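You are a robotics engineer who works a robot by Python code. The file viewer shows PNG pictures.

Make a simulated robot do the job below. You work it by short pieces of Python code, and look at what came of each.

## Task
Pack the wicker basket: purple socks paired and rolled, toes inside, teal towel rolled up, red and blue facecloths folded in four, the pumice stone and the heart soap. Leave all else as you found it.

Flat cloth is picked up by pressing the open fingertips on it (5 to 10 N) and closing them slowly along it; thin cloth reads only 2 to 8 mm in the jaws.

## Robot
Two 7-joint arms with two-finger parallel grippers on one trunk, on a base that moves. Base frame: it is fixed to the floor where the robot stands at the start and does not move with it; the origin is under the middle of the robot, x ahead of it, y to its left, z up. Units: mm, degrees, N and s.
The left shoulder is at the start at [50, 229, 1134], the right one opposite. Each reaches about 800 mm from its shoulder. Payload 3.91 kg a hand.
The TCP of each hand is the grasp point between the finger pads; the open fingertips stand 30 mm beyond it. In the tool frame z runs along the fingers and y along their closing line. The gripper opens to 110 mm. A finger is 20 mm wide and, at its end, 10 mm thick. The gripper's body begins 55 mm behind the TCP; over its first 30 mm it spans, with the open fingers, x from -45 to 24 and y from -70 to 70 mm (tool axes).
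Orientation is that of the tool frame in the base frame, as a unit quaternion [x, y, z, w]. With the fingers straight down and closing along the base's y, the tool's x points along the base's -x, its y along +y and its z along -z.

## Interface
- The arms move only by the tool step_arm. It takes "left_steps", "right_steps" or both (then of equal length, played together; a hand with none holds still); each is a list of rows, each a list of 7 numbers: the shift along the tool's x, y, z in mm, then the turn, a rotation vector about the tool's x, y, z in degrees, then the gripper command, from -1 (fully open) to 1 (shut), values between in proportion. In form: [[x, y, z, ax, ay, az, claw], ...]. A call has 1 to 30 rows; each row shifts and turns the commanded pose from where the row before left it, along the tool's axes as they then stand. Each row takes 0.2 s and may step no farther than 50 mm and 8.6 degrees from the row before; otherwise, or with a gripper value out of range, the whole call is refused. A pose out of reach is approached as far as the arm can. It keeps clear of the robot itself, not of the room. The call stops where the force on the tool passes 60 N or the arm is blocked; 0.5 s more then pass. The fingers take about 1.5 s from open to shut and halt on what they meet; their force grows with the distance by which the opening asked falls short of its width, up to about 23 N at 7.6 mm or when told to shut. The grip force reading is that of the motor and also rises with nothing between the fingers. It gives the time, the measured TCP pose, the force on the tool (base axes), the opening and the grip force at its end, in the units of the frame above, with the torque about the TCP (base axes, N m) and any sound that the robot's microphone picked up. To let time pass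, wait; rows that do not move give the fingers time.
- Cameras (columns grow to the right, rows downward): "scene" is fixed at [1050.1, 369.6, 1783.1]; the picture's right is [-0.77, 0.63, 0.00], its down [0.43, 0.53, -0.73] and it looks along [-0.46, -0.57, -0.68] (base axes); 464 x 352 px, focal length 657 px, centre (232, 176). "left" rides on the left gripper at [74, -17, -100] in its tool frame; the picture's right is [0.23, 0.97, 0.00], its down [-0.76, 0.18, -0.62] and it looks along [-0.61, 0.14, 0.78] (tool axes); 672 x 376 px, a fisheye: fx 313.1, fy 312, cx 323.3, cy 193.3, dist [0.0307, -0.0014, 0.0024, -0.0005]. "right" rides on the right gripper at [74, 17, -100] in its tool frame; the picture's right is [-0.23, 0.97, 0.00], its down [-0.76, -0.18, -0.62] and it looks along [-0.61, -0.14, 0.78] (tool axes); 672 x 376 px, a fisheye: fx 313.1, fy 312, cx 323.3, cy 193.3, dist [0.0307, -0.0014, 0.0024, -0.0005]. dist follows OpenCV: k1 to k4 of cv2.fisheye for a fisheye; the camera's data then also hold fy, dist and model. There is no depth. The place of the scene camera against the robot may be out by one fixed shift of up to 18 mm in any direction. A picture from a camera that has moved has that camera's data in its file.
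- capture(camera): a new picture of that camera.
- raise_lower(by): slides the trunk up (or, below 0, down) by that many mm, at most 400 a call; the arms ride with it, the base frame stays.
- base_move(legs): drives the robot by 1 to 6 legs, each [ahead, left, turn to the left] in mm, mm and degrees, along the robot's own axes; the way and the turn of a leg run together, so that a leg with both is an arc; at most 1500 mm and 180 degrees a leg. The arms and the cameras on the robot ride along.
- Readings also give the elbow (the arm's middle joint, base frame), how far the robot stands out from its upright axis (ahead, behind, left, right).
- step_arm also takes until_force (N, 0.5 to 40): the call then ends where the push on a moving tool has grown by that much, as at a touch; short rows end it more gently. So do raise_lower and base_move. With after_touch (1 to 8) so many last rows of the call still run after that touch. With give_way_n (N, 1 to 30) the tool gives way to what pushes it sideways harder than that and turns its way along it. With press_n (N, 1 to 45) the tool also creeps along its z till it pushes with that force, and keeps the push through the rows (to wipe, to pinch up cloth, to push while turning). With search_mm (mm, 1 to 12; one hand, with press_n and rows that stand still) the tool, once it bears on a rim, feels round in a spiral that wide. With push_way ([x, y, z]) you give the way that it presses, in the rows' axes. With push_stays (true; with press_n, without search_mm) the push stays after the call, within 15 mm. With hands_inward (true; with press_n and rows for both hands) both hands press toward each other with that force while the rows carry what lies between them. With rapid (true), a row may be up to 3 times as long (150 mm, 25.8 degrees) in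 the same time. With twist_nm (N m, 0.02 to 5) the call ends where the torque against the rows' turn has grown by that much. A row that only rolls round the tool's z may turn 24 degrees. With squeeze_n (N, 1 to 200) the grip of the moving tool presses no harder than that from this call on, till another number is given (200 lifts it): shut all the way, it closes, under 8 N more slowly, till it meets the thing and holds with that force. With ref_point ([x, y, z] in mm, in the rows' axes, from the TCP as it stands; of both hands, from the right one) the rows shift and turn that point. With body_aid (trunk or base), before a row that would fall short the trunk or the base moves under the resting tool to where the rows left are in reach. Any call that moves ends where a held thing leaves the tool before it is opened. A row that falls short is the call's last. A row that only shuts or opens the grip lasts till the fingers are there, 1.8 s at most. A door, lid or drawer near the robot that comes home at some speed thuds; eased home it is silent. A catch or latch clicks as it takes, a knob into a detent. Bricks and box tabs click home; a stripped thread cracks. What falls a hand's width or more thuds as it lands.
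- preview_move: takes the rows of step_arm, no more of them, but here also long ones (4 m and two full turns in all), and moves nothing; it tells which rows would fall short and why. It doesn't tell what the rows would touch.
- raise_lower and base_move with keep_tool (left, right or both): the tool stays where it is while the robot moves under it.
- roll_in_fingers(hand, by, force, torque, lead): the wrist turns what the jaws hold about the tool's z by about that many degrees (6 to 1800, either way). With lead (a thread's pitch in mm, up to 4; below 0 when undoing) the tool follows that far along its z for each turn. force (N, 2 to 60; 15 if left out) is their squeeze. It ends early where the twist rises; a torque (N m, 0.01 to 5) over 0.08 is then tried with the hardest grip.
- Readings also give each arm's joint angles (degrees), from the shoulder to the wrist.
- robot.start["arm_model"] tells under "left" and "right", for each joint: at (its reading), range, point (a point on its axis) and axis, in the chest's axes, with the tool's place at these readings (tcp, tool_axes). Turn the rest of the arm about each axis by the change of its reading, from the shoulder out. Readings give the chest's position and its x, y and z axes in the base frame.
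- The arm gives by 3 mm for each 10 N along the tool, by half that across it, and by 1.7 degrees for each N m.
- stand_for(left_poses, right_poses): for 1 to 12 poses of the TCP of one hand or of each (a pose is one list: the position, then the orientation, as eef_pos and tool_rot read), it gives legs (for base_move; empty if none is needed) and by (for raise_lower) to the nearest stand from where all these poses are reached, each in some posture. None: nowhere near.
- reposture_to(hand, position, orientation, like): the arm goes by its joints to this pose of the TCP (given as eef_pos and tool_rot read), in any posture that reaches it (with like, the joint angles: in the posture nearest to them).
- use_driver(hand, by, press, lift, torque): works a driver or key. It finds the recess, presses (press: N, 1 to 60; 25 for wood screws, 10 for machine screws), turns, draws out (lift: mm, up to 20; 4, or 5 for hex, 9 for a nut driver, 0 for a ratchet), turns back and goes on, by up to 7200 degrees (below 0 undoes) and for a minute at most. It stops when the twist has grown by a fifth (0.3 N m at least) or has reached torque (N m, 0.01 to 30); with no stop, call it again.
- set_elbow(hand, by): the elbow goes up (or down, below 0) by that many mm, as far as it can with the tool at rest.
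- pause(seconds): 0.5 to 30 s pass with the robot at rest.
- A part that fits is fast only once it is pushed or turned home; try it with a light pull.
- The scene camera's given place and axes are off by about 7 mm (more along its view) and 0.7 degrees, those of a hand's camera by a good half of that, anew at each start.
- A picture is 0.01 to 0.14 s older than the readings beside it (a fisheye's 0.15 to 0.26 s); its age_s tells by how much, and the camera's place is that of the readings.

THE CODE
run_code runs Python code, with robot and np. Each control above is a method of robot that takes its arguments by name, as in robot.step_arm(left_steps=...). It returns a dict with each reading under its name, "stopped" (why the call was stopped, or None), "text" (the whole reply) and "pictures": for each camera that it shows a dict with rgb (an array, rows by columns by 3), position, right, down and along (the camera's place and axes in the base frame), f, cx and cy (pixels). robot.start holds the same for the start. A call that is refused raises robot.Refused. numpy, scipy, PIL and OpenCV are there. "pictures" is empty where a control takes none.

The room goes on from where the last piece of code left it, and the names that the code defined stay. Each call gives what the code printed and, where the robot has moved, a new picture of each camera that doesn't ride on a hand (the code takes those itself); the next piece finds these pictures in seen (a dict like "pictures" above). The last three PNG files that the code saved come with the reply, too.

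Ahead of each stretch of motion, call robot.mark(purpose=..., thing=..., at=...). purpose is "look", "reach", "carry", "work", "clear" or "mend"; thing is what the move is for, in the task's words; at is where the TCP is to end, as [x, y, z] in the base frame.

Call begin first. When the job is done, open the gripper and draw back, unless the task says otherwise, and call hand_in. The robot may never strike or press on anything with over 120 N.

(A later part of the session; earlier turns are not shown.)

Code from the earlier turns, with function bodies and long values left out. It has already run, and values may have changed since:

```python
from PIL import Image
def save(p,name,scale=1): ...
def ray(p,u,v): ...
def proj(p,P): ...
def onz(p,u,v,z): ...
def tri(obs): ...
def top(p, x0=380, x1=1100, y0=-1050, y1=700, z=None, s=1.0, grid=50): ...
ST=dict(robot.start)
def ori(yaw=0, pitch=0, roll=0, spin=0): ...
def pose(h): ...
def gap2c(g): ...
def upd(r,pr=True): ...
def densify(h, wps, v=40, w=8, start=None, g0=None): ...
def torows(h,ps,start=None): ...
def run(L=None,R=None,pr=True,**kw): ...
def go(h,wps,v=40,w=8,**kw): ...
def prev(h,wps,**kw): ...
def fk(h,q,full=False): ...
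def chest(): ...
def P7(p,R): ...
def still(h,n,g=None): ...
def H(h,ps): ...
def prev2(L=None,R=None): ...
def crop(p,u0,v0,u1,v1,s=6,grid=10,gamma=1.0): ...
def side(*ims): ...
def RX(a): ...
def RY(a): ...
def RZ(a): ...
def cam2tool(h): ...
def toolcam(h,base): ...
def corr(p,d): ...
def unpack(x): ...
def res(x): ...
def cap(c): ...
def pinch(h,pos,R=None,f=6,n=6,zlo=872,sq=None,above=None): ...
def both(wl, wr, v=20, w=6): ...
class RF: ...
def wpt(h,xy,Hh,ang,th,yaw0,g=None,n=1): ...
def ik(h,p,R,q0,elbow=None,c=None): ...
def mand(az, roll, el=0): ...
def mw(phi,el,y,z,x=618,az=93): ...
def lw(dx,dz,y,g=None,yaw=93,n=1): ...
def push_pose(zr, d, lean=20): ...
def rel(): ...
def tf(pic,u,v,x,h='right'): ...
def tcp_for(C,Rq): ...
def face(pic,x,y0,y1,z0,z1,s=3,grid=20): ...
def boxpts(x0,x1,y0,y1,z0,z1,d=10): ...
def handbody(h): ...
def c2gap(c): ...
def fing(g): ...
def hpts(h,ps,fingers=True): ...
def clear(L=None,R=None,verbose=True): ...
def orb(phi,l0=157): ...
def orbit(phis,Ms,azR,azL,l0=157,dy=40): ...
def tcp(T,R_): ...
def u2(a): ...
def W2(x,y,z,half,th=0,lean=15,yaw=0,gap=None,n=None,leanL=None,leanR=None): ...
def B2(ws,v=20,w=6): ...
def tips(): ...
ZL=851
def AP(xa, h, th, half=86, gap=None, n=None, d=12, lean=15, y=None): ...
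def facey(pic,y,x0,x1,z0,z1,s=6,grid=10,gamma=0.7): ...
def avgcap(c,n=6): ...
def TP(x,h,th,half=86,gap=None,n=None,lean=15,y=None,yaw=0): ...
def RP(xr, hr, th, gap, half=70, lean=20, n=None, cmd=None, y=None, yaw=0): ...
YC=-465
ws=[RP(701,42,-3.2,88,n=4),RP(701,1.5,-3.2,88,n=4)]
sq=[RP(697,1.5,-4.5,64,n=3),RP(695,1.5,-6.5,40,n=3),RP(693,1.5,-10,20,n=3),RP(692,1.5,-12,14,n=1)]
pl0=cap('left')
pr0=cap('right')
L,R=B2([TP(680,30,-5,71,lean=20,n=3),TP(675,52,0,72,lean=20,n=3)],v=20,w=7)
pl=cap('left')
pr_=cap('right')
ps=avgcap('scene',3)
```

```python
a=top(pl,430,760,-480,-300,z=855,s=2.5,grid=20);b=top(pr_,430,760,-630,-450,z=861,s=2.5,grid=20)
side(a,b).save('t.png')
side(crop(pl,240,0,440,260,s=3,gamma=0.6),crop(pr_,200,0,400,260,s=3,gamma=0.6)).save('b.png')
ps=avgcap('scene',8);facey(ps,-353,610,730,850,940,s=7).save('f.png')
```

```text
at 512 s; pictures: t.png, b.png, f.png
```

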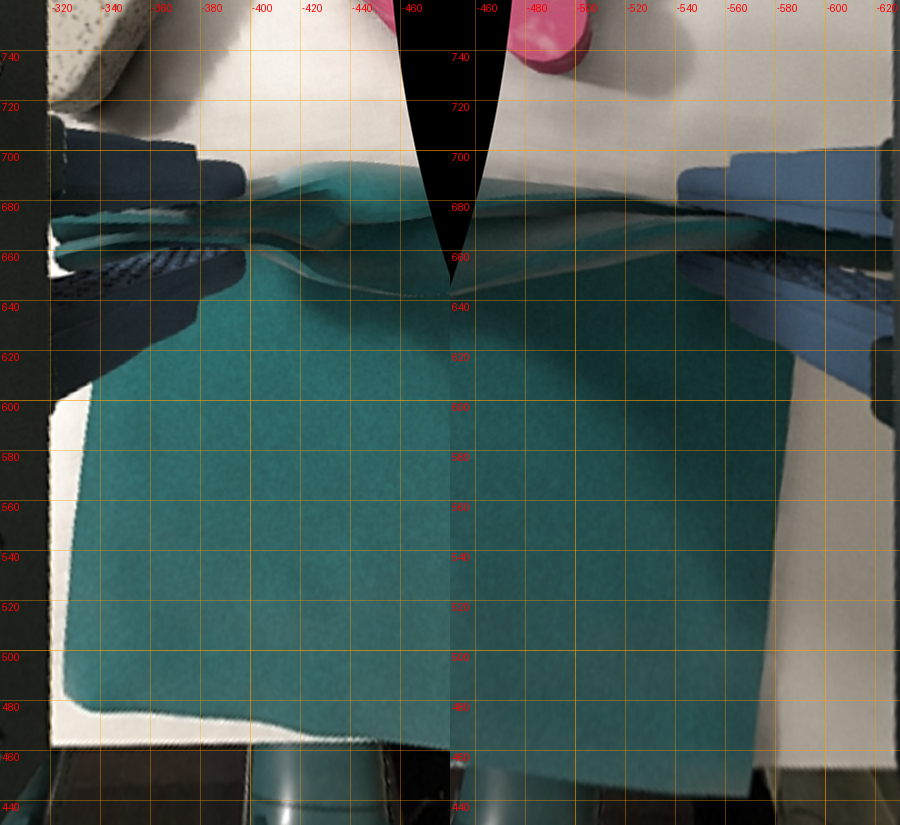

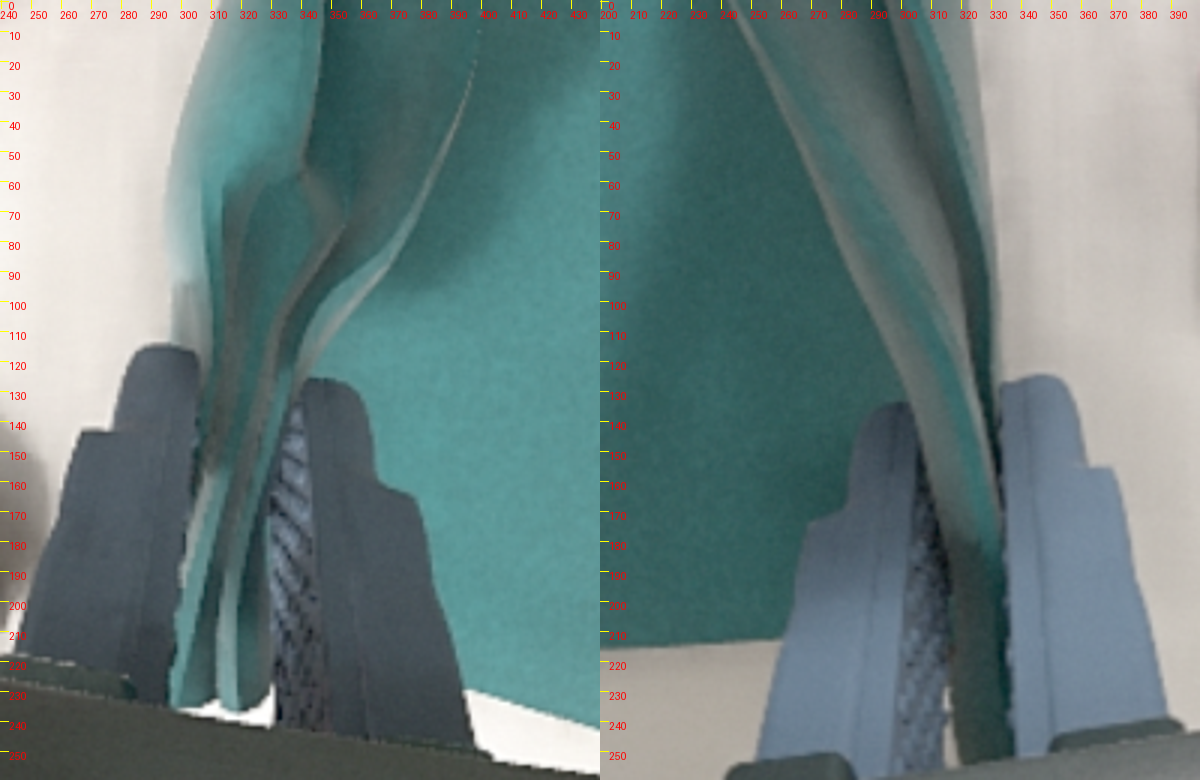

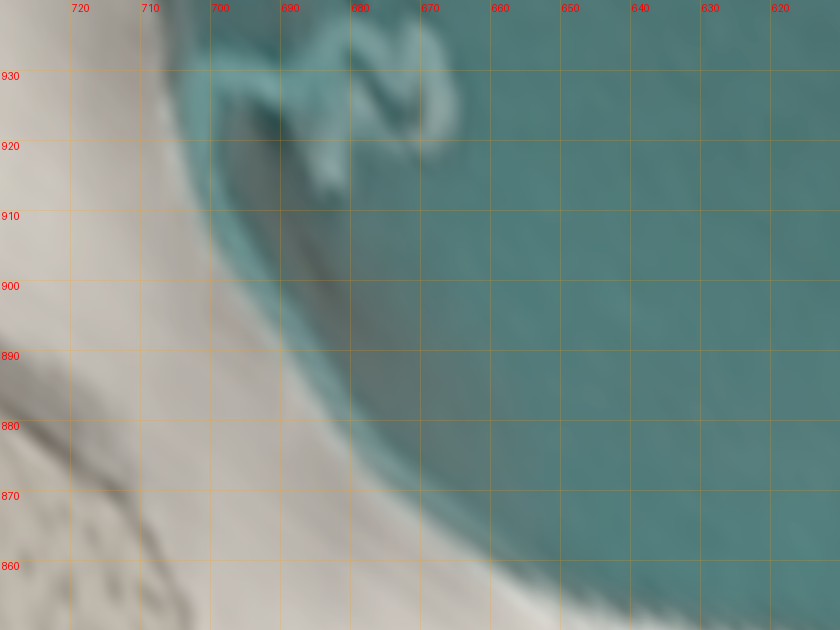

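```python
robot.mark(purpose='mend',thing='teal towel',at=[495,-452,950])
ws=[TP(694,58,0,72,lean=20,yaw=8,n=3),TP(668,56,8,72,lean=20,yaw=6,n=2),TP(645,30,15,72,lean=20,yaw=3,n=3),
    TP(643,31,15,72,lean=20,yaw=3,gap=36,n=3),TP(625,85,8,76,lean=19,gap=38,n=3),TP(500,62,0,84,lean=16,gap=36,y=-452)]
L,R=B2(ws,v=26,w=7);print(len(L))
if prev2(L,R):
    clear(L,R);r=run(L,R);tips()
    pl=cap('left'); pr_=cap('right'); ps=avgcap('scene',3)
    a=top(pl,430,720,-480,-290,z=855,s=2.5,grid=20);b=top(pr_,430,720,-620,-430,z=861,s=2.5,grid=20)
    side(a,b).save('t.png');save(ps,'s.png',2)
```

```text
19
PREV every row is in reach
min hand-hand 37 (row 0), body over table L 74 R 74, basket 568 (row 7)
t 516.2 stopped None
  left [ 500.  -359.7  941.6] F [0.1, 0.5, -0.1] gap 36.1 gf 0.1 q [  80   18  -96  114 -105   69    7]
  right [ 500.3 -551.7  946.9] F [0.2, 0.2, -0.3] gap 35.6 gf 0.1 q [ 71  74 -87 129 -94  69 -37]
tips [ 500.1 -368.   912.8] [ 498.5 -536.4  912.1] dist 168.4
at 516 s; pictures: scene, t.png, s.png
```

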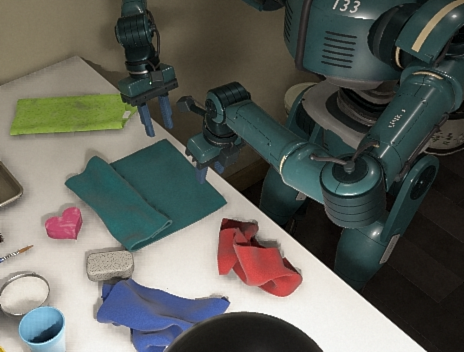

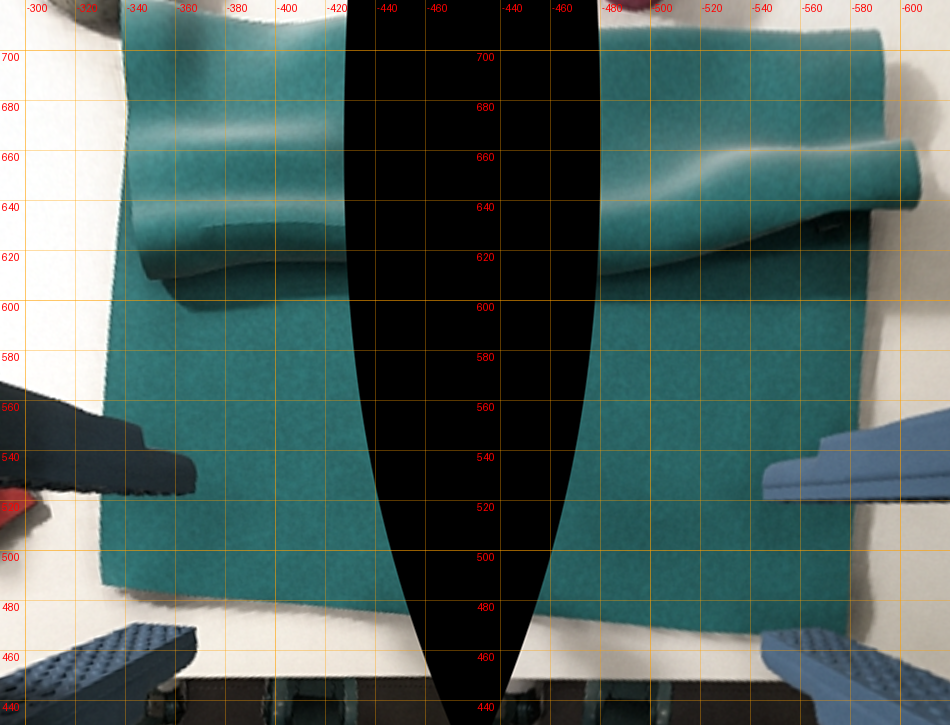

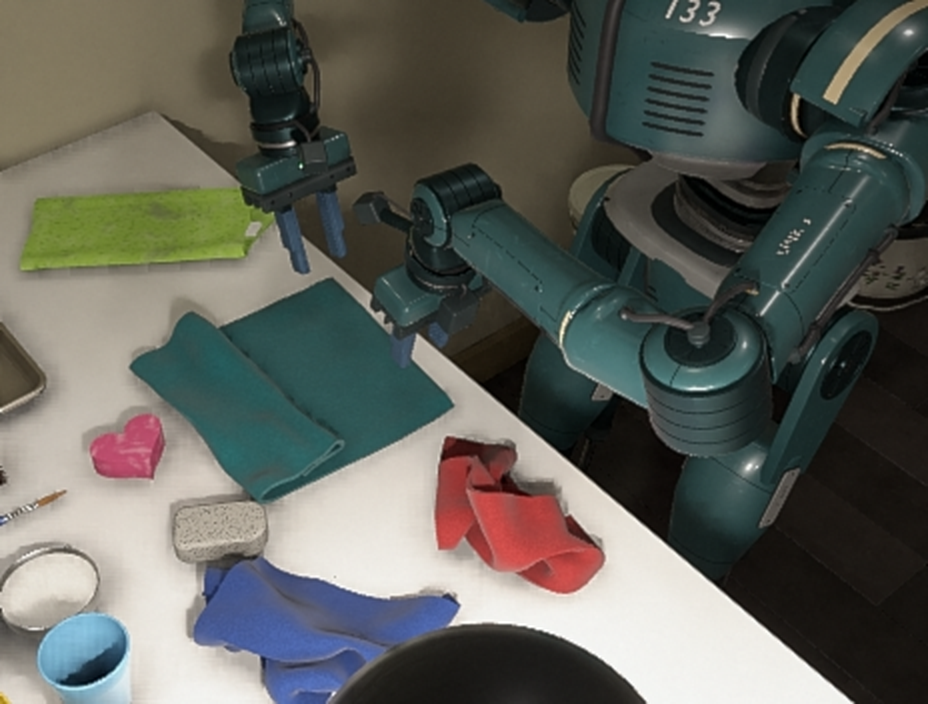

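```python
def pinch2(f=5,n=4,g=12,**kw):
    L=still('left',n,g);R=still('right',n,g)
    L+=[(*L[-1][:2],1.0)]*2;R+=[(*R[-1][:2],1.0)]*2
    return run(L,R,press_n=f,**kw)
robot.mark(purpose='reach',thing='teal towel',at=[510,-452,884])
ws=[TP(510.3,25,0,80,lean=17,gap=34,y=-451.5,yaw=-6,n=3),TP(510.3,7,0,80,lean=17,gap=34,y=-451.5,yaw=-6,n=3)]
L,R=B2(ws,v=20,w=7);clear(L,R);r=run(L,R);tips()
L=still('left',2);R=still('right',2);r=run(L,R,press_n=5);tips()
r=pinch2(5);tips()
pl=cap('left'); pr_=cap('right')
side(Image.fromarray(pl['rgb']),Image.fromarray(pr_['rgb'])).save('b.png')
```

```text
min hand-hand 40 (row 2), body over table L 75 R 75, basket 554 (row 5)
t 517.8 stopped None
  left [ 520.  -362.9  886.2] F [0.4, 0.4, -0.1] gap 33.1 gf 0.0 q [  74   18 -100  105 -106   63   -6]
  right [ 504.1 -546.4  892.3] F [0.2, 0.0, 0.0] gap 35.6 gf 0.1 q [  67   71  -93  125 -102   60  -31]
tips [ 519.1 -371.6  857.5] [ 502.9 -530.7  857.6] dist 160.0
t 519.1 stopped None
  left [ 519.5 -363.8  884.5] F [0.4, 1.3, 3.9] gap 33.1 gf 0.0 q [  74   17 -100  104 -107   63   -6]
  right [ 503.9 -545.8  889.1] F [0.0, -0.2, 0.2] gap 33.6 gf 0.1 q [  67   71  -93  124 -102   60  -31]
tips [ 518.6 -372.6  855.8] [ 502.8 -530.2  854.4] dist 158.4
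t 522.0 stopped None
  left [ 519.4 -364.7  884. ] F [-0.5, 0.3, 4.3] gap 0.0 gf 18.3 q [  74   17 -100  104 -107   63   -6]
  right [ 503.4 -544.4  888.7] F [0.8, 0.8, 4.8] gap 4.1 gf 22.7 q [  66   71  -93  124 -102   59  -31]
tips [ 518.5 -373.6  855.4] [ 502.4 -528.6  854. ] dist 155.9
at 522 s; pictures: scene, b.png
```

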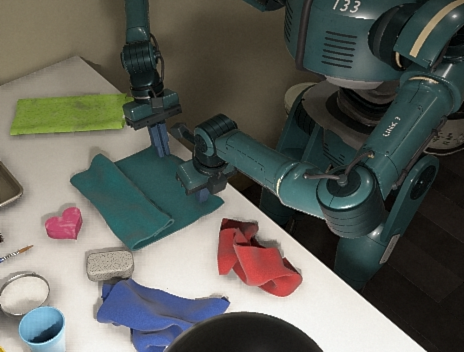

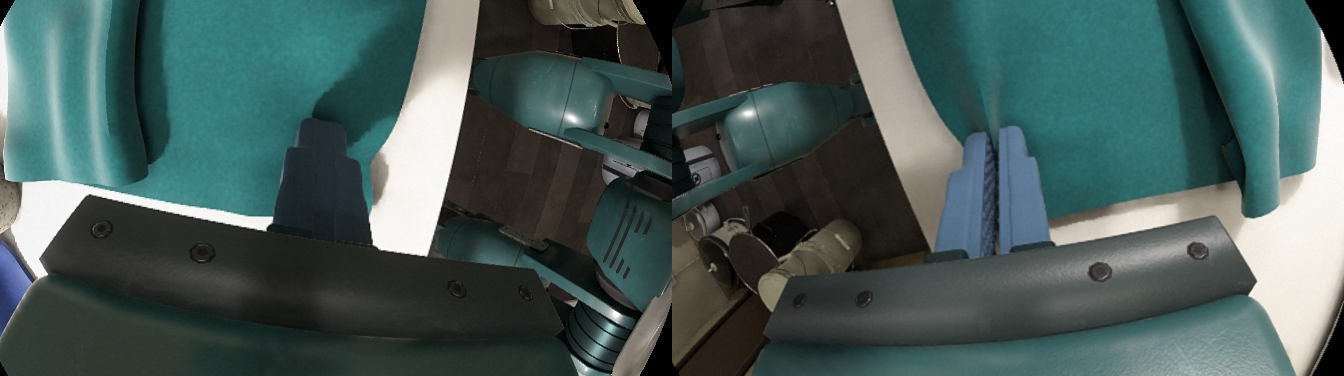

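```python
a=top(pl,440,620,-450,-310,z=855,s=4,grid=20);b=top(pr_,440,620,-600,-460,z=861,s=4,grid=20)
side(a,b).save('t.png');print(ST['left_ft_torque'],ST['right_ft_torque'])
print(pose('left')[1].as_matrix().round(3))
ps=avgcap('scene',3);crop(ps,120,130,260,250,s=6,gamma=0.7).save('s.png')
```

```text
[-0.07, 0.04, 0.01] [0.06, -0.02, 0.02]
[[-0.101 -0.994 -0.03 ]
 [-0.95   0.105 -0.295]
 [ 0.297 -0.002 -0.955]]
at 522 s; pictures: t.png, s.png
```

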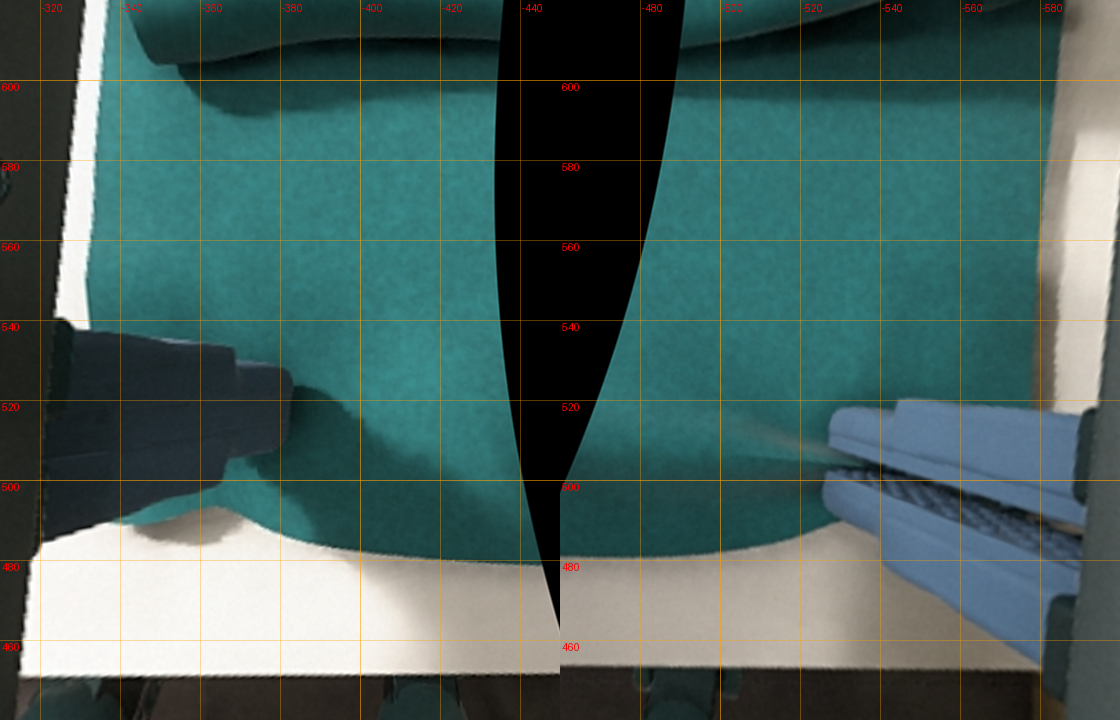

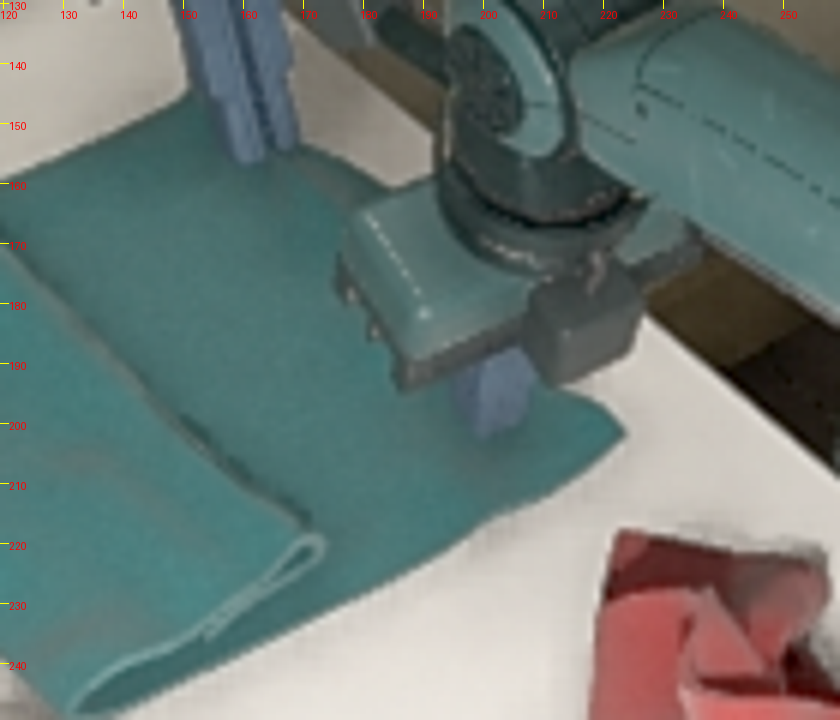

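```python
robot.mark(purpose='mend',thing='teal towel',at=[521,-365,884])
R_=ori(84,-13)
P=tcp((521,-372,856),R_)
L=densify('left',[(P+[0,0,9],R_,0,1),(P+[0,0,9],R_,40,3),(P+[0,0,0.5],R_,40,2)],v=20);clear(L,None)
r=run(L=L);tips()
r=run(L=still('left',2),press_n=7);tips()
L=still('left',7,11);r=run(L=L,press_n=7)
pl=cap('left');save(pl,'l.png',1.3)
```

```text
min hand-hand 28 (row 4), body over table L 78 R 71, basket 569 (row 5)
t 524.3 stopped None
  left [ 522.  -364.9  884.8] F [-0.1, 0.7, 1.8] gap 40.0 gf 0.1 q [  76   14 -100  102 -106   67   -5]
  right [ 503.4 -544.4  888.7] F [0.6, 0.6, 4.6] gap 4.1 gf 23.1 q [  66   71  -93  124 -102   59  -31]
tips [ 521.3 -371.5  855.5] [ 502.3 -528.6  854. ] dist 158.3
t 524.9 stopped None
  left [ 521.9 -364.7  884. ] F [-0.1, 1.5, 6.6] gap 40.0 gf 0.0 q [  76   14 -100  102 -106   67   -5]
  right [ 503.4 -544.4  888.7] F [0.8, 0.6, 4.1] gap 4.1 gf 23.2 q [  66   71  -93  124 -102   59  -31]
tips [ 521.2 -371.3  854.8] [ 502.3 -528.6  854. ] dist 158.4
t 526.6 stopped None
  left [ 521.9 -366.1  883.9] F [0.2, 1.3, 6.5] gap 10.6 gf 1.8 q [  76   14 -100  102 -106   67   -5]
  right [ 503.3 -544.4  888.7] F [0.9, 0.5, 4.2] gap 3.9 gf 22.7 q [  66   71  -93  124 -102   59  -31]
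at 527 s; pictures: scene, l.png
```

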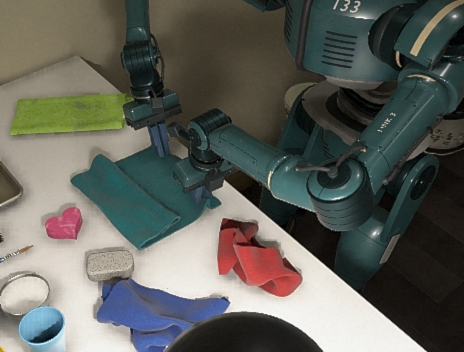

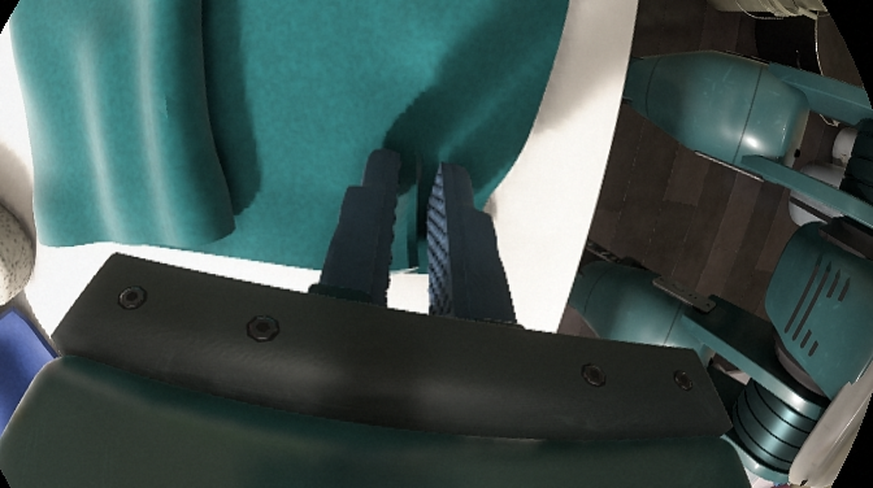

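```python
r=run(L=[(*pose('left'),1.0)]*2,press_n=5)
def AP(xa,h,th,half=79,gap=None,n=None,d=17,y=None,yaw=0):
    t=np.radians(th)
    return W2(xa+d*np.sin(t),YC if y is None else y,ZL+h-d*np.cos(t),half,th,yaw=yaw,gap=gap,n=n,leanL=13,leanR=17)
if ST['left_finger_gap']>3:
    robot.mark(purpose='carry',thing='teal towel',at=[430,-460,1290])
    ws=[AP(515,60,0,y=-451,yaw=-4,n=3),AP(525,200,0,y=-452),AP(500,340,-6,y=-455),AP(450,420,-14,y=-458),AP(418,415,-20,y=-462)]
    L,R=B2(ws,v=26,w=6);print(len(L))
    if prev2(L,R):
        clear(L,R);r=run(L,R);tips()
        pl=cap('left'); pr_=cap('right'); ps=cap('scene')
        save(pl,'l.png',1.3); save(pr_,'r.png',1.3); save(ps,'s.png',2)
```

```text
t 527.8 stopped None
  left [ 522.1 -366.   883.9] F [0.3, 1.0, 6.0] gap 4.4 gf 22.6 q [  76   14 -100  102 -106   67   -5]
  right [ 503.4 -544.4  888.7] F [0.7, 0.7, 4.6] gap 3.9 gf 22.7 q [  66   71  -93  124 -102   59  -31]
21
PREV every row is in reach
min hand-hand 28 (row 0), body over table L 90 R 84, basket 572 (row 0)
t 532.5 stopped None
  left [ 422.  -376.4 1275.5] F [0.4, -0.9, -0.6] gap 4.1 gf 23.0 q [109   7 -64  96 -49  98  16]
  right [ 425.9 -556.2 1280.8] F [0.0, 1.2, -1.0] gap 3.9 gf 22.3 q [114  64 -69 113 -31 115 -13]
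tips [ 412.  -383.1 1248. ] [ 414.1 -540.5 1247.8] dist 157.4
at 533 s; pictures: scene, l.png, r.png, s.png
```

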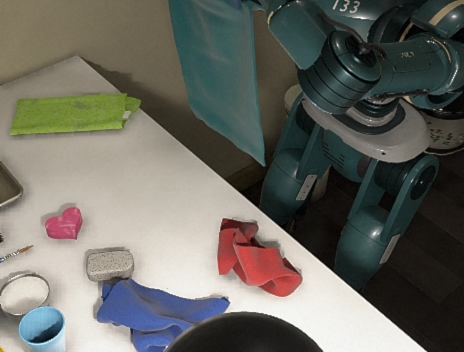

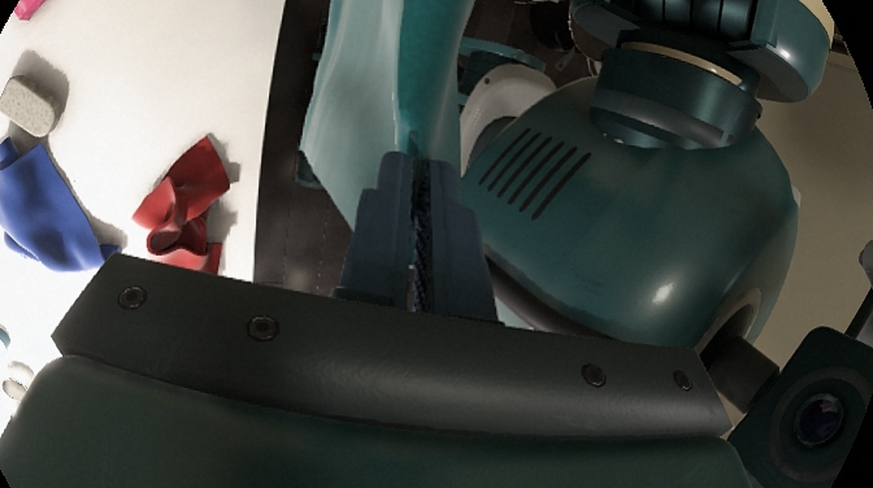

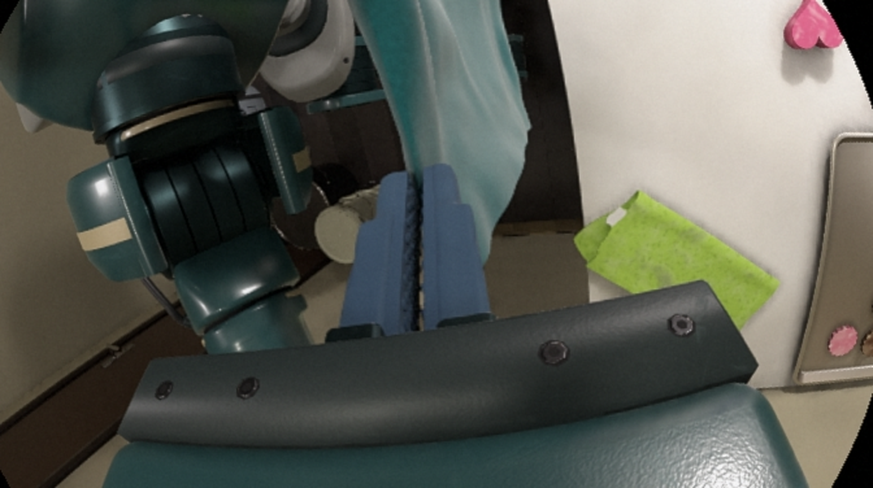

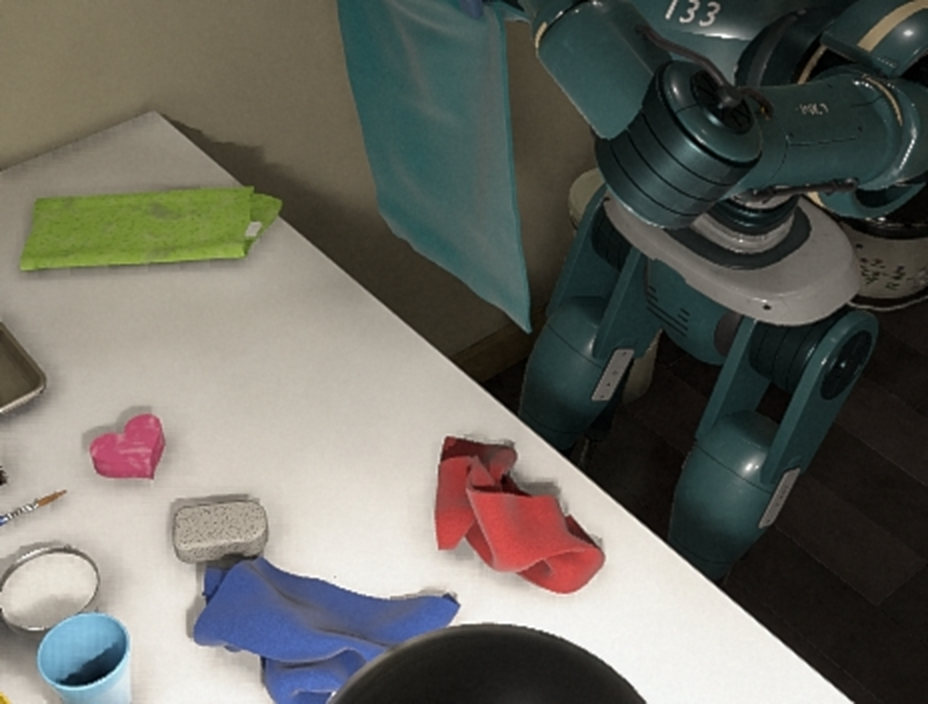

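```python
def TQ(x,h,th,half=79.3,gap=None,n=None,y=None,yaw=0):
    return W2(x,YC if y is None else y,ZL+h,half,th,yaw=yaw,gap=gap,n=n,leanL=13,leanR=17)
YC=-465
robot.mark(purpose='work',thing='teal towel',at=[708,-465,916])
ws=[TQ(405,330,-23),TQ(410,240,-24),TQ(445,180,-22),TQ(520,125,-18),TQ(620,70,-10),TQ(670,47,-5),TQ(707,35,0)]
L,R=B2(ws,v=22,w=5);print(len(L))
if prev2(L,R):
    clear(L,R);r=run(L,R);tips()
    pl0=cap('left'); pr0=cap('right');ps0=cap('scene')
    side(Image.fromarray(pl0['rgb']),Image.fromarray(pr0['rgb'])).save('a.png');crop(ps0,60,130,260,270,s=5,gamma=0.7).save('s.png')
    a=top(pl0,430,760,-480,-300,z=855,s=2.5,grid=20);b=top(pr0,430,760,-630,-450,z=861,s=2.5,grid=20)
    side(a,b).save('t.png')
```

```text
29
PREV every row is in reach
min hand-hand 28 (row 0), body over table L 108 R 103, basket 591 (row 28)
t 539.0 stopped None
  left [ 707.4 -379.8  915.1] F [0.0, 0.1, -0.2] gap 3.9 gf 23.2 q [ 78   0 -92  54 -90  72 -38]
  right [ 708.5 -559.3  920.2] F [-0.3, 0.6, 0.2] gap 3.9 gf 23.0 q [ 76  44 -87  74 -83  73 -63]
tips [ 707.2 -386.6  885.9] [ 706.5 -543.5  885.5] dist 156.9
at 539 s; pictures: scene, a.png, s.png, t.png
```

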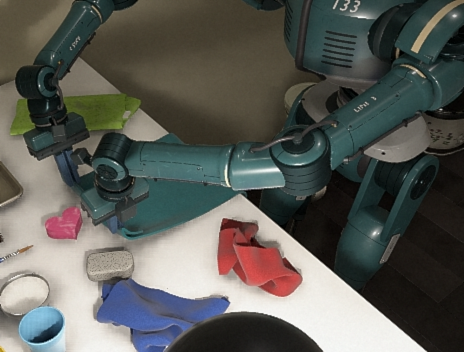

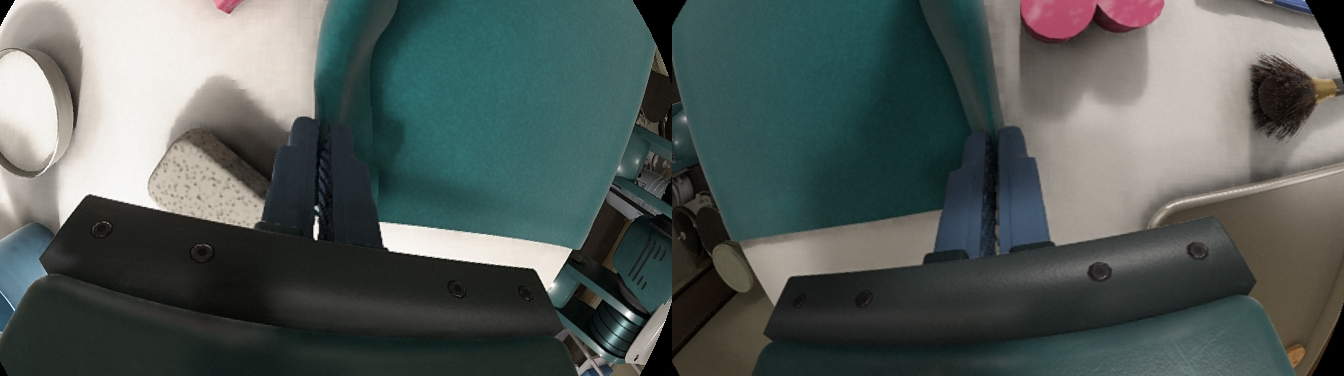

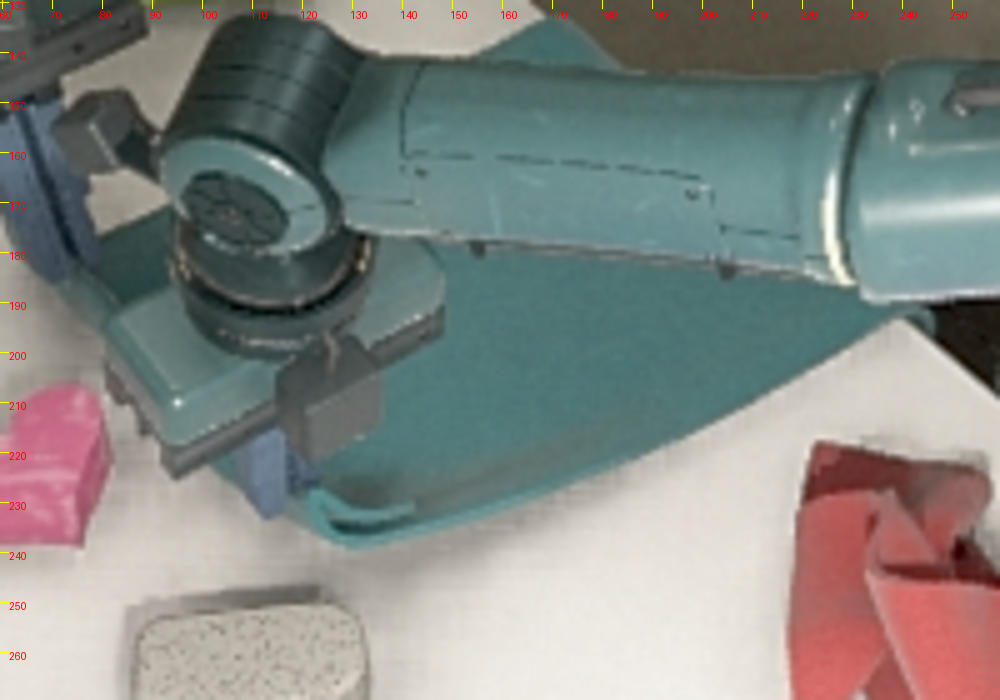

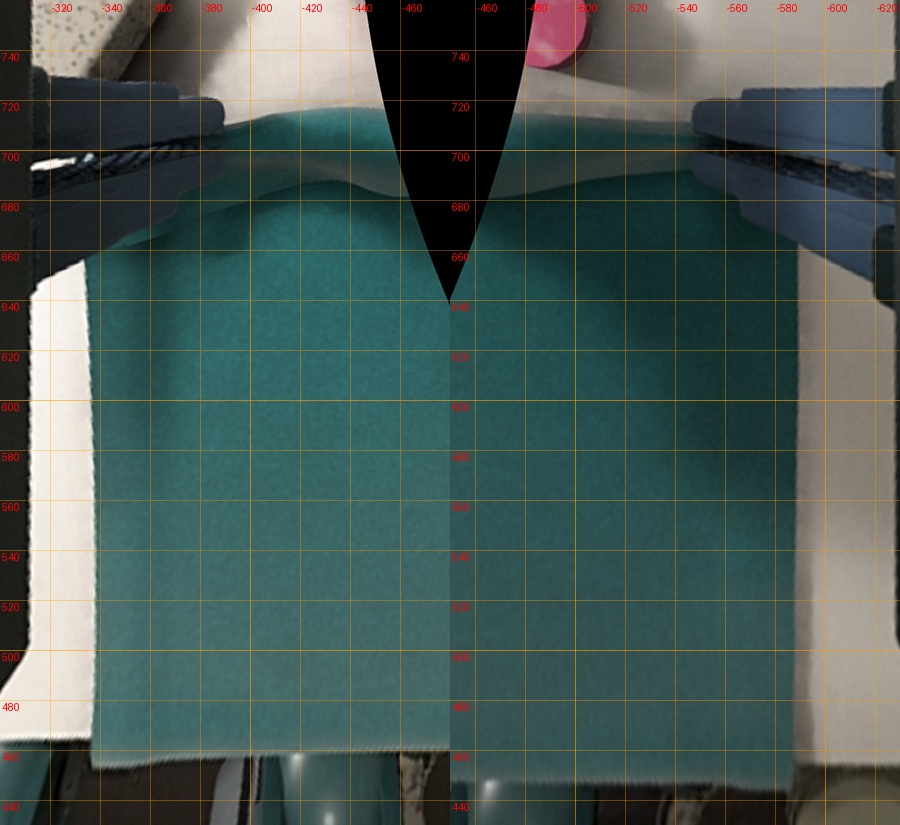

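```python
robot.mark(purpose='work',thing='teal towel',at=[648,-465,905])
H_=80.2
ws=[TQ(697,41,18,H_),TQ(683,42,35,H_),TQ(669,37,47,H_),TQ(661,30,49,H_)]
L,R=B2(ws,v=15,w=6);print(len(L))
if prev2(L,R):
    clear(L,R);r=run(L,R);tips()
    pl=cap('left'); pr_=cap('right'); ps=avgcap('scene',5)
    side(Image.fromarray(pl['rgb']),Image.fromarray(pr_['rgb'])).save('b.png')
    crop(ps,60,130,240,270,s=5,gamma=0.7).save('s.png');facey(ps,-343,610,730,840,920,s=7).save('f.png')
```

```text
10
PREV every row is in reach
min hand-hand 28 (row 0), body over table L 25 R 22, basket 569 (row 9)
t 541.6 stopped None
  left [ 639.3 -378.5  899.8] F [0.2, -0.3, -0.3] gap 3.9 gf 23.3 q [  77    9 -113  101 -162   70   22]
  right [ 641.1 -561.1  906.3] F [0.0, -0.3, 0.5] gap 3.9 gf 23.0 q [  53   69  -85  118 -162   32  -15]
tips [ 661.6 -385.2  880.8] [ 660.7 -545.3  881.5] dist 160.0
at 542 s; pictures: scene, b.png, s.png, f.png
```

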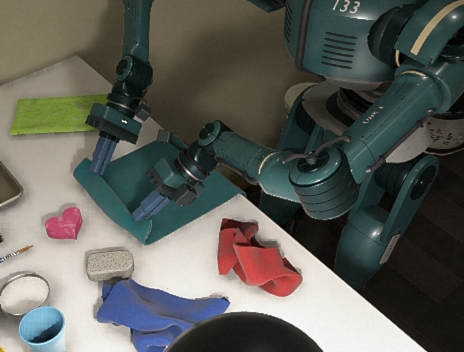

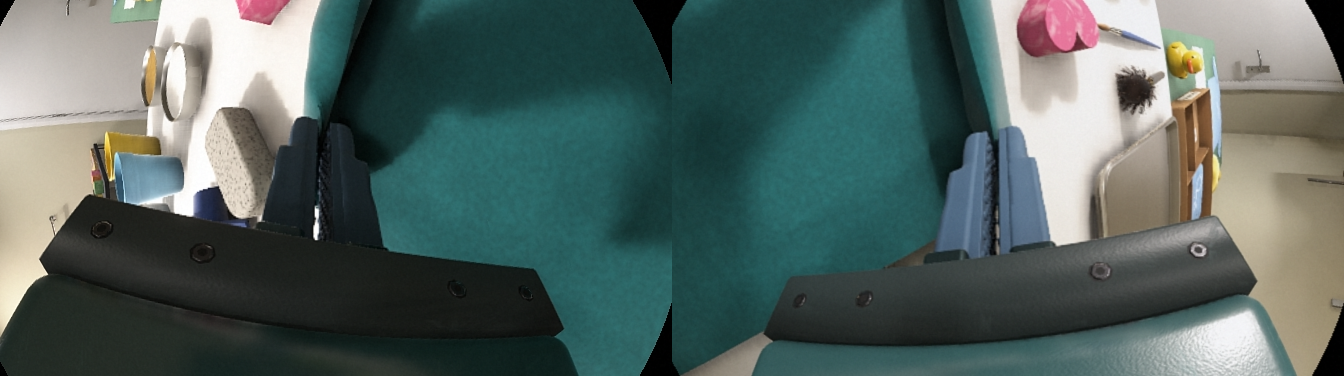

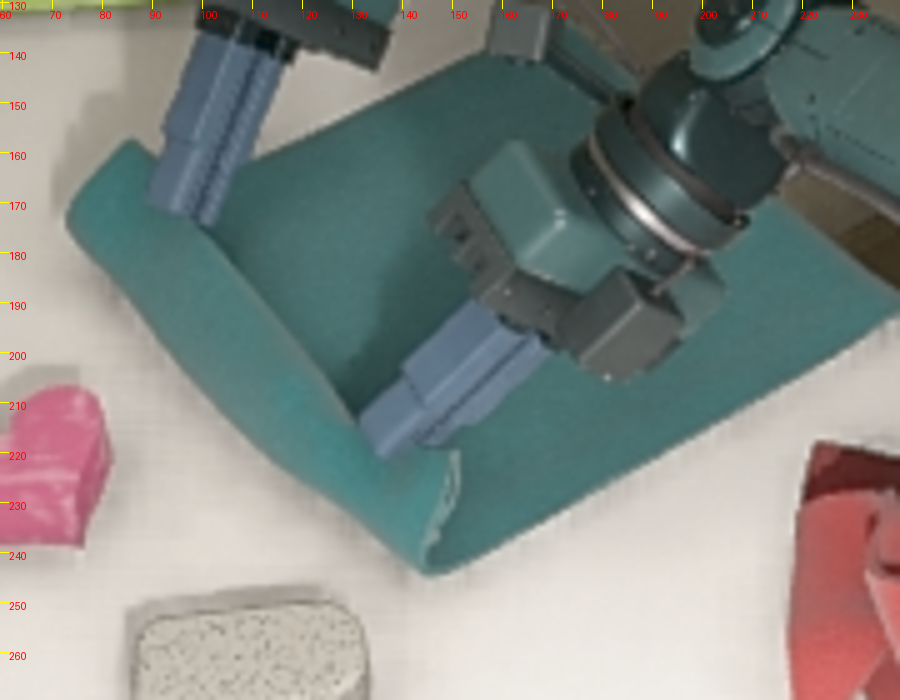

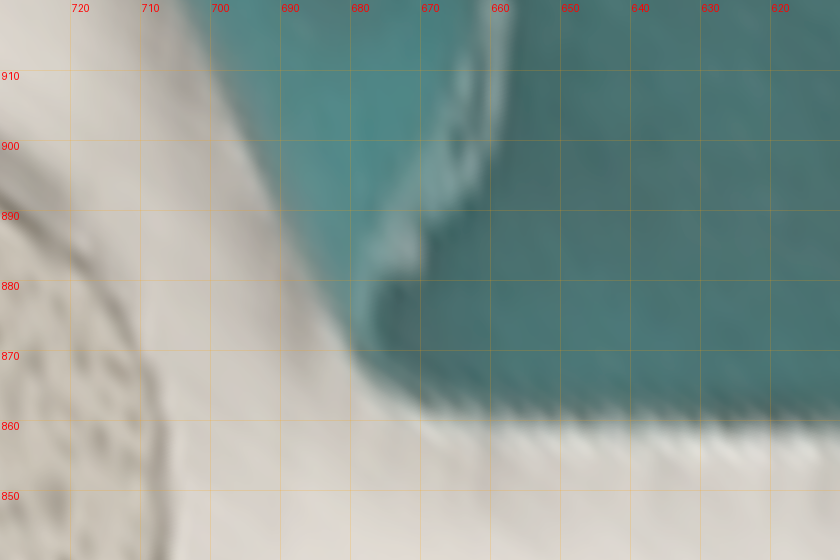

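```python
def release2(x0,h0,th,half,gap0,gap1=None,F=None):
    F=F or TQ
    t=np.radians(th);cx,cz=np.cos(t),np.sin(t);gap1=gap1 or gap0+17;d=(gap1-gap0)/2
    return [F(x0+d*cx,h0+d*cz,th,half,gap=gap1,n=3),F(x0+d*cx-16,h0+d*cz+7,th,half,gap=gap1+3,n=2),F(x0+d*cx-32,h0+d*cz+22,th-5,half,gap=gap1+6,n=2)]
robot.mark(purpose='work',thing='teal towel',at=[628,-465,888])
ws=[TQ(654,22,48,H_,n=2),TQ(649,17.5,47,H_,n=2)]
L,R=B2(ws,v=15,w=6);clear(L,R);r=run(L,R)
robot.mark(purpose='clear',thing='teal towel',at=[660,-465,945])
ws=release2(649,17.5,47,H_,4)+[TQ(628,64,24,H_,gap=36),TQ(660,66,2,H_,gap=40)]
L,R=B2(ws,v=20,w=7);print(len(L))
if prev2(L,R):
    clear(L,R);r=run(L,R);tips()
    pl=cap('left'); pr_=cap('right'); ps=avgcap('scene',5)
    a=top(pl,560,760,-480,-300,z=865,s=3,grid=20);b=top(pr_,560,760,-630,-450,z=871,s=3,grid=20)
    side(a,b).save('t.png')
    crop(ps,60,130,240,270,s=5,gamma=0.7).save('s.png');facey(ps,-343,610,730,840,920,s=7).save('f.png')
```

```text
min hand-hand 31 (row 0), body over table L 16 R 13, basket 568 (row 3)
t 542.8 stopped None
  left [ 627.4 -378.6  888. ] F [0.2, 0.0, 0.1] gap 3.9 gf 22.3 q [  76    9 -113  101 -161   70   22]
  right [ 630.  -561.1  893.4] F [0.0, -0.2, 1.1] gap 3.9 gf 23.4 q [  51   70  -84  118 -163   33  -14]
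14
PREV every row is in reach
min hand-hand 30 (row 0), body over table L 18 R 14, basket 569 (row 0)
t 546.1 stopped None
  left [ 659.2 -378.2  946.2] F [0.2, 0.2, -0.6] gap 38.9 gf 0.0 q [ 82   8 -93  75 -93  72 -22]
  right [ 661.6 -560.6  952. ] F [-0.6, 0.4, -0.1] gap 39.1 gf 0.0 q [ 77  54 -85  92 -85  73 -55]
tips [ 660.  -384.9  917. ] [ 660.4 -544.9  917.3] dist 160.0
at 546 s; pictures: scene, t.png, s.png, f.png
```

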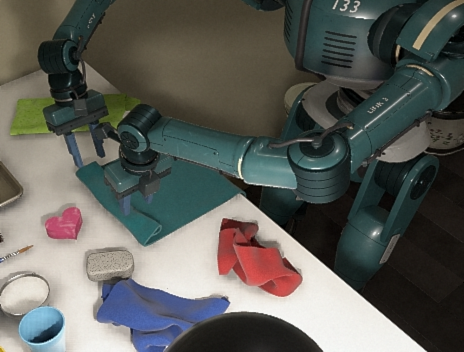

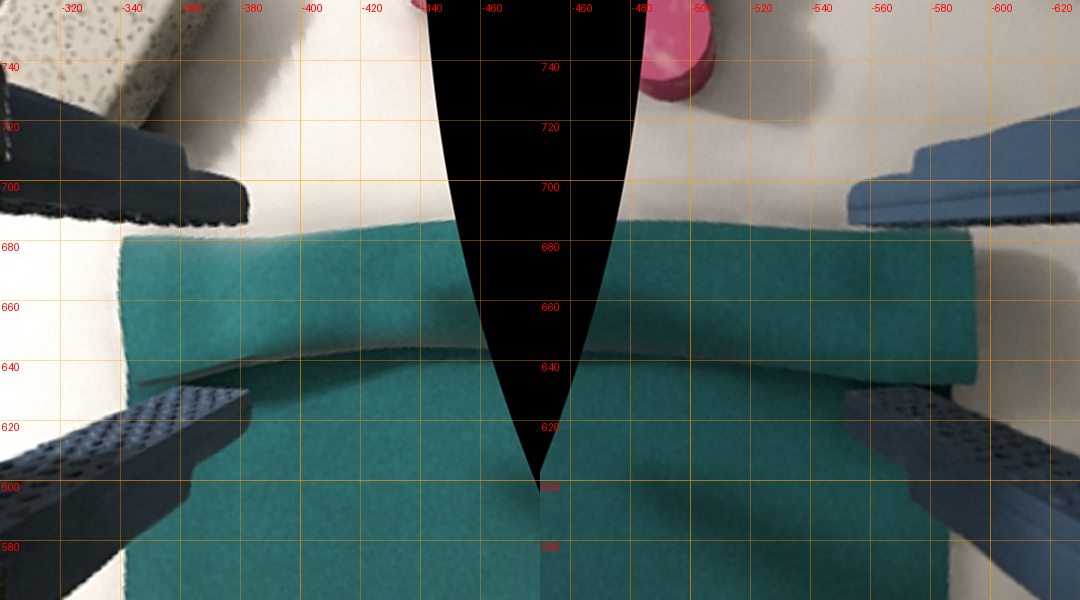

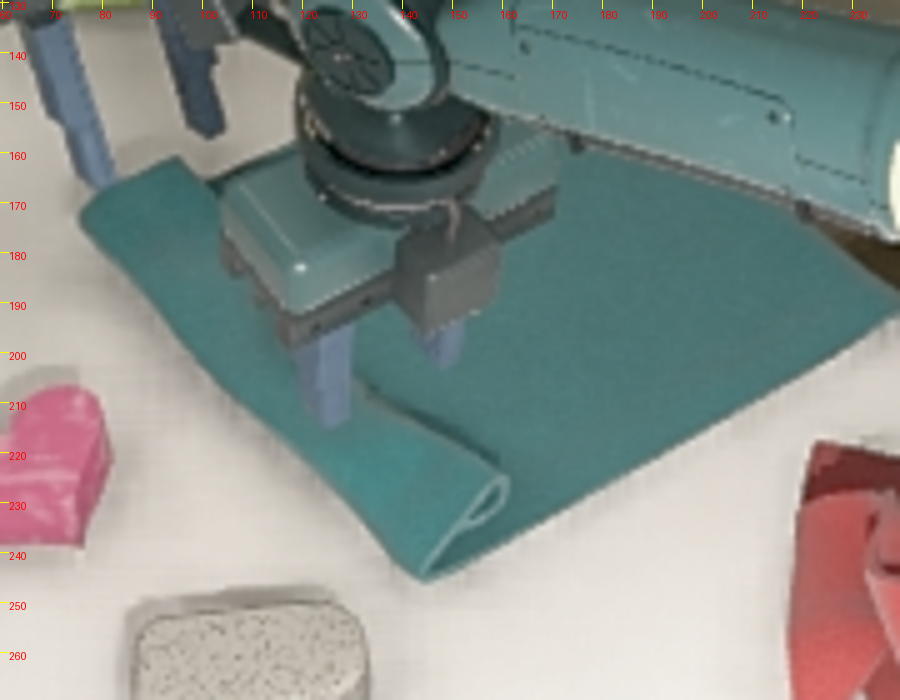

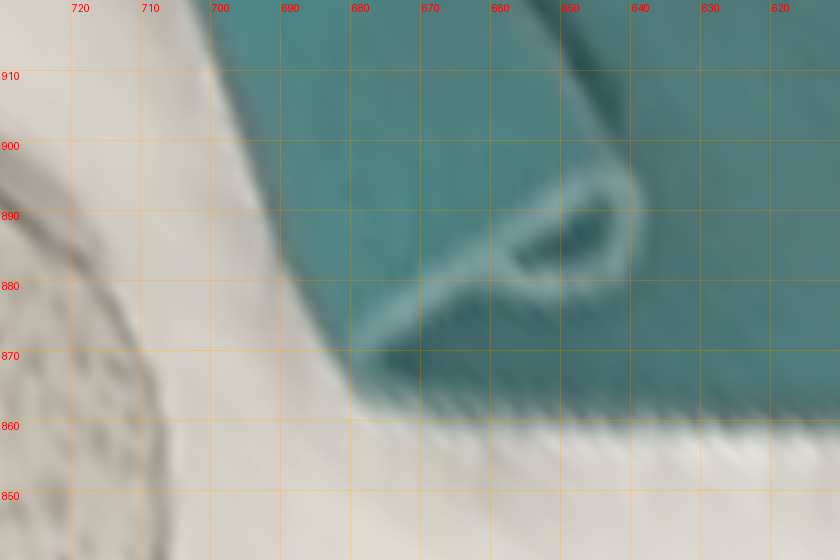

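```python
def FQ(xf,hf,th,gap,half=80,n=None,cmd=None,y=None,yaw=0):
    # pose by the front (-x) finger's inner tip corner
    t=np.radians(th)
    return TQ(xf+gap/2*np.cos(t),hf+gap/2*np.sin(t)+2.6,th,half,gap=gap if cmd is None else cmd,n=n,y=y,yaw=yaw)
def rel2(seq,ref):
    # carry the measured offsets (from pressing) into the later poses
    d={h:pose(h)[0]-ref[i][0] for i,h in enumerate(('left','right'))}
    return [((a[0]+d['left'],)+a[1:],(b[0]+d['right'],)+b[1:]) for a,b in seq],d
def nose(xf,hf,g0,g1,f=5,yaw=0,y=None,half=80,above=40):
    th=lambda g:-np.degrees(np.arcsin((hf-1)/(g+10)))
    w0=FQ(xf,hf+3,th(g0),g0,half,n=4,yaw=yaw,y=y)
    L,R=B2([FQ(xf,above,th(g0),g0,half,n=3,yaw=yaw,y=y),w0],v=20,w=7);clear(L,R);r=run(L,R,pr=False)
    if r['stopped']: print(r['stopped']);return
    r=run(still('left',3),still('right',3),press_n=f)
    gs=np.linspace(g0,g1,6)[1:]
    seq,d=rel2([FQ(xf,hf+3,th(g),g,half,n=1,yaw=yaw,y=y) for g in gs],w0);print('press offsets',d)
    L,R=B2(seq,v=20,w=8)
    return run(L,R,press_n=f)
robot.mark(purpose='reach',thing='teal towel',at=[672,-465,888])
r=nose(651,8,34,15)
pl=cap('left'); pr_=cap('right'); ps=avgcap('scene',3)
side(Image.fromarray(pl['rgb']),Image.fromarray(pr_['rgb'])).save('b.png')
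crop(ps,60,130,240,270,s=5,gamma=0.7).save('s.png');tips()
```

```text
min hand-hand 30 (row 0), body over table L 72 R 67, basket 584 (row 6)
t 548.8 stopped None
  left [ 672.9 -378.   892.2] F [0.8, 0.2, 4.1] gap 32.9 gf 0.6 q [ 75   1 -92  54 -86  75 -37]
  right [ 673.8 -560.4  893.8] F [0.4, -0.3, 2.7] gap 32.9 gf 0.1 q [ 72  44 -87  74 -80  78 -63]
press offsets {'left': array([0.46611048, 0.25146837, 1.44573265]), 'right': array([-0.54766873,  0.37115114, -2.41921052])}
t 550.3 stopped None
  left [ 665.  -379.5  887.4] F [1.4, -0.3, 2.6] gap 14.5 gf 1.7 q [ 74  -3 -90  46 -81  80 -42]
  right [ 668.  -560.   893.4] F [0.9, 0.9, 3.2] gap 15.4 gf 2.3 q [ 73  41 -87  68 -76  84 -64]
tips [ 656.9 -386.2  859.3] [ 658.  -544.2  859.9] dist 158.0
at 550 s; pictures: scene, b.png, s.png
```

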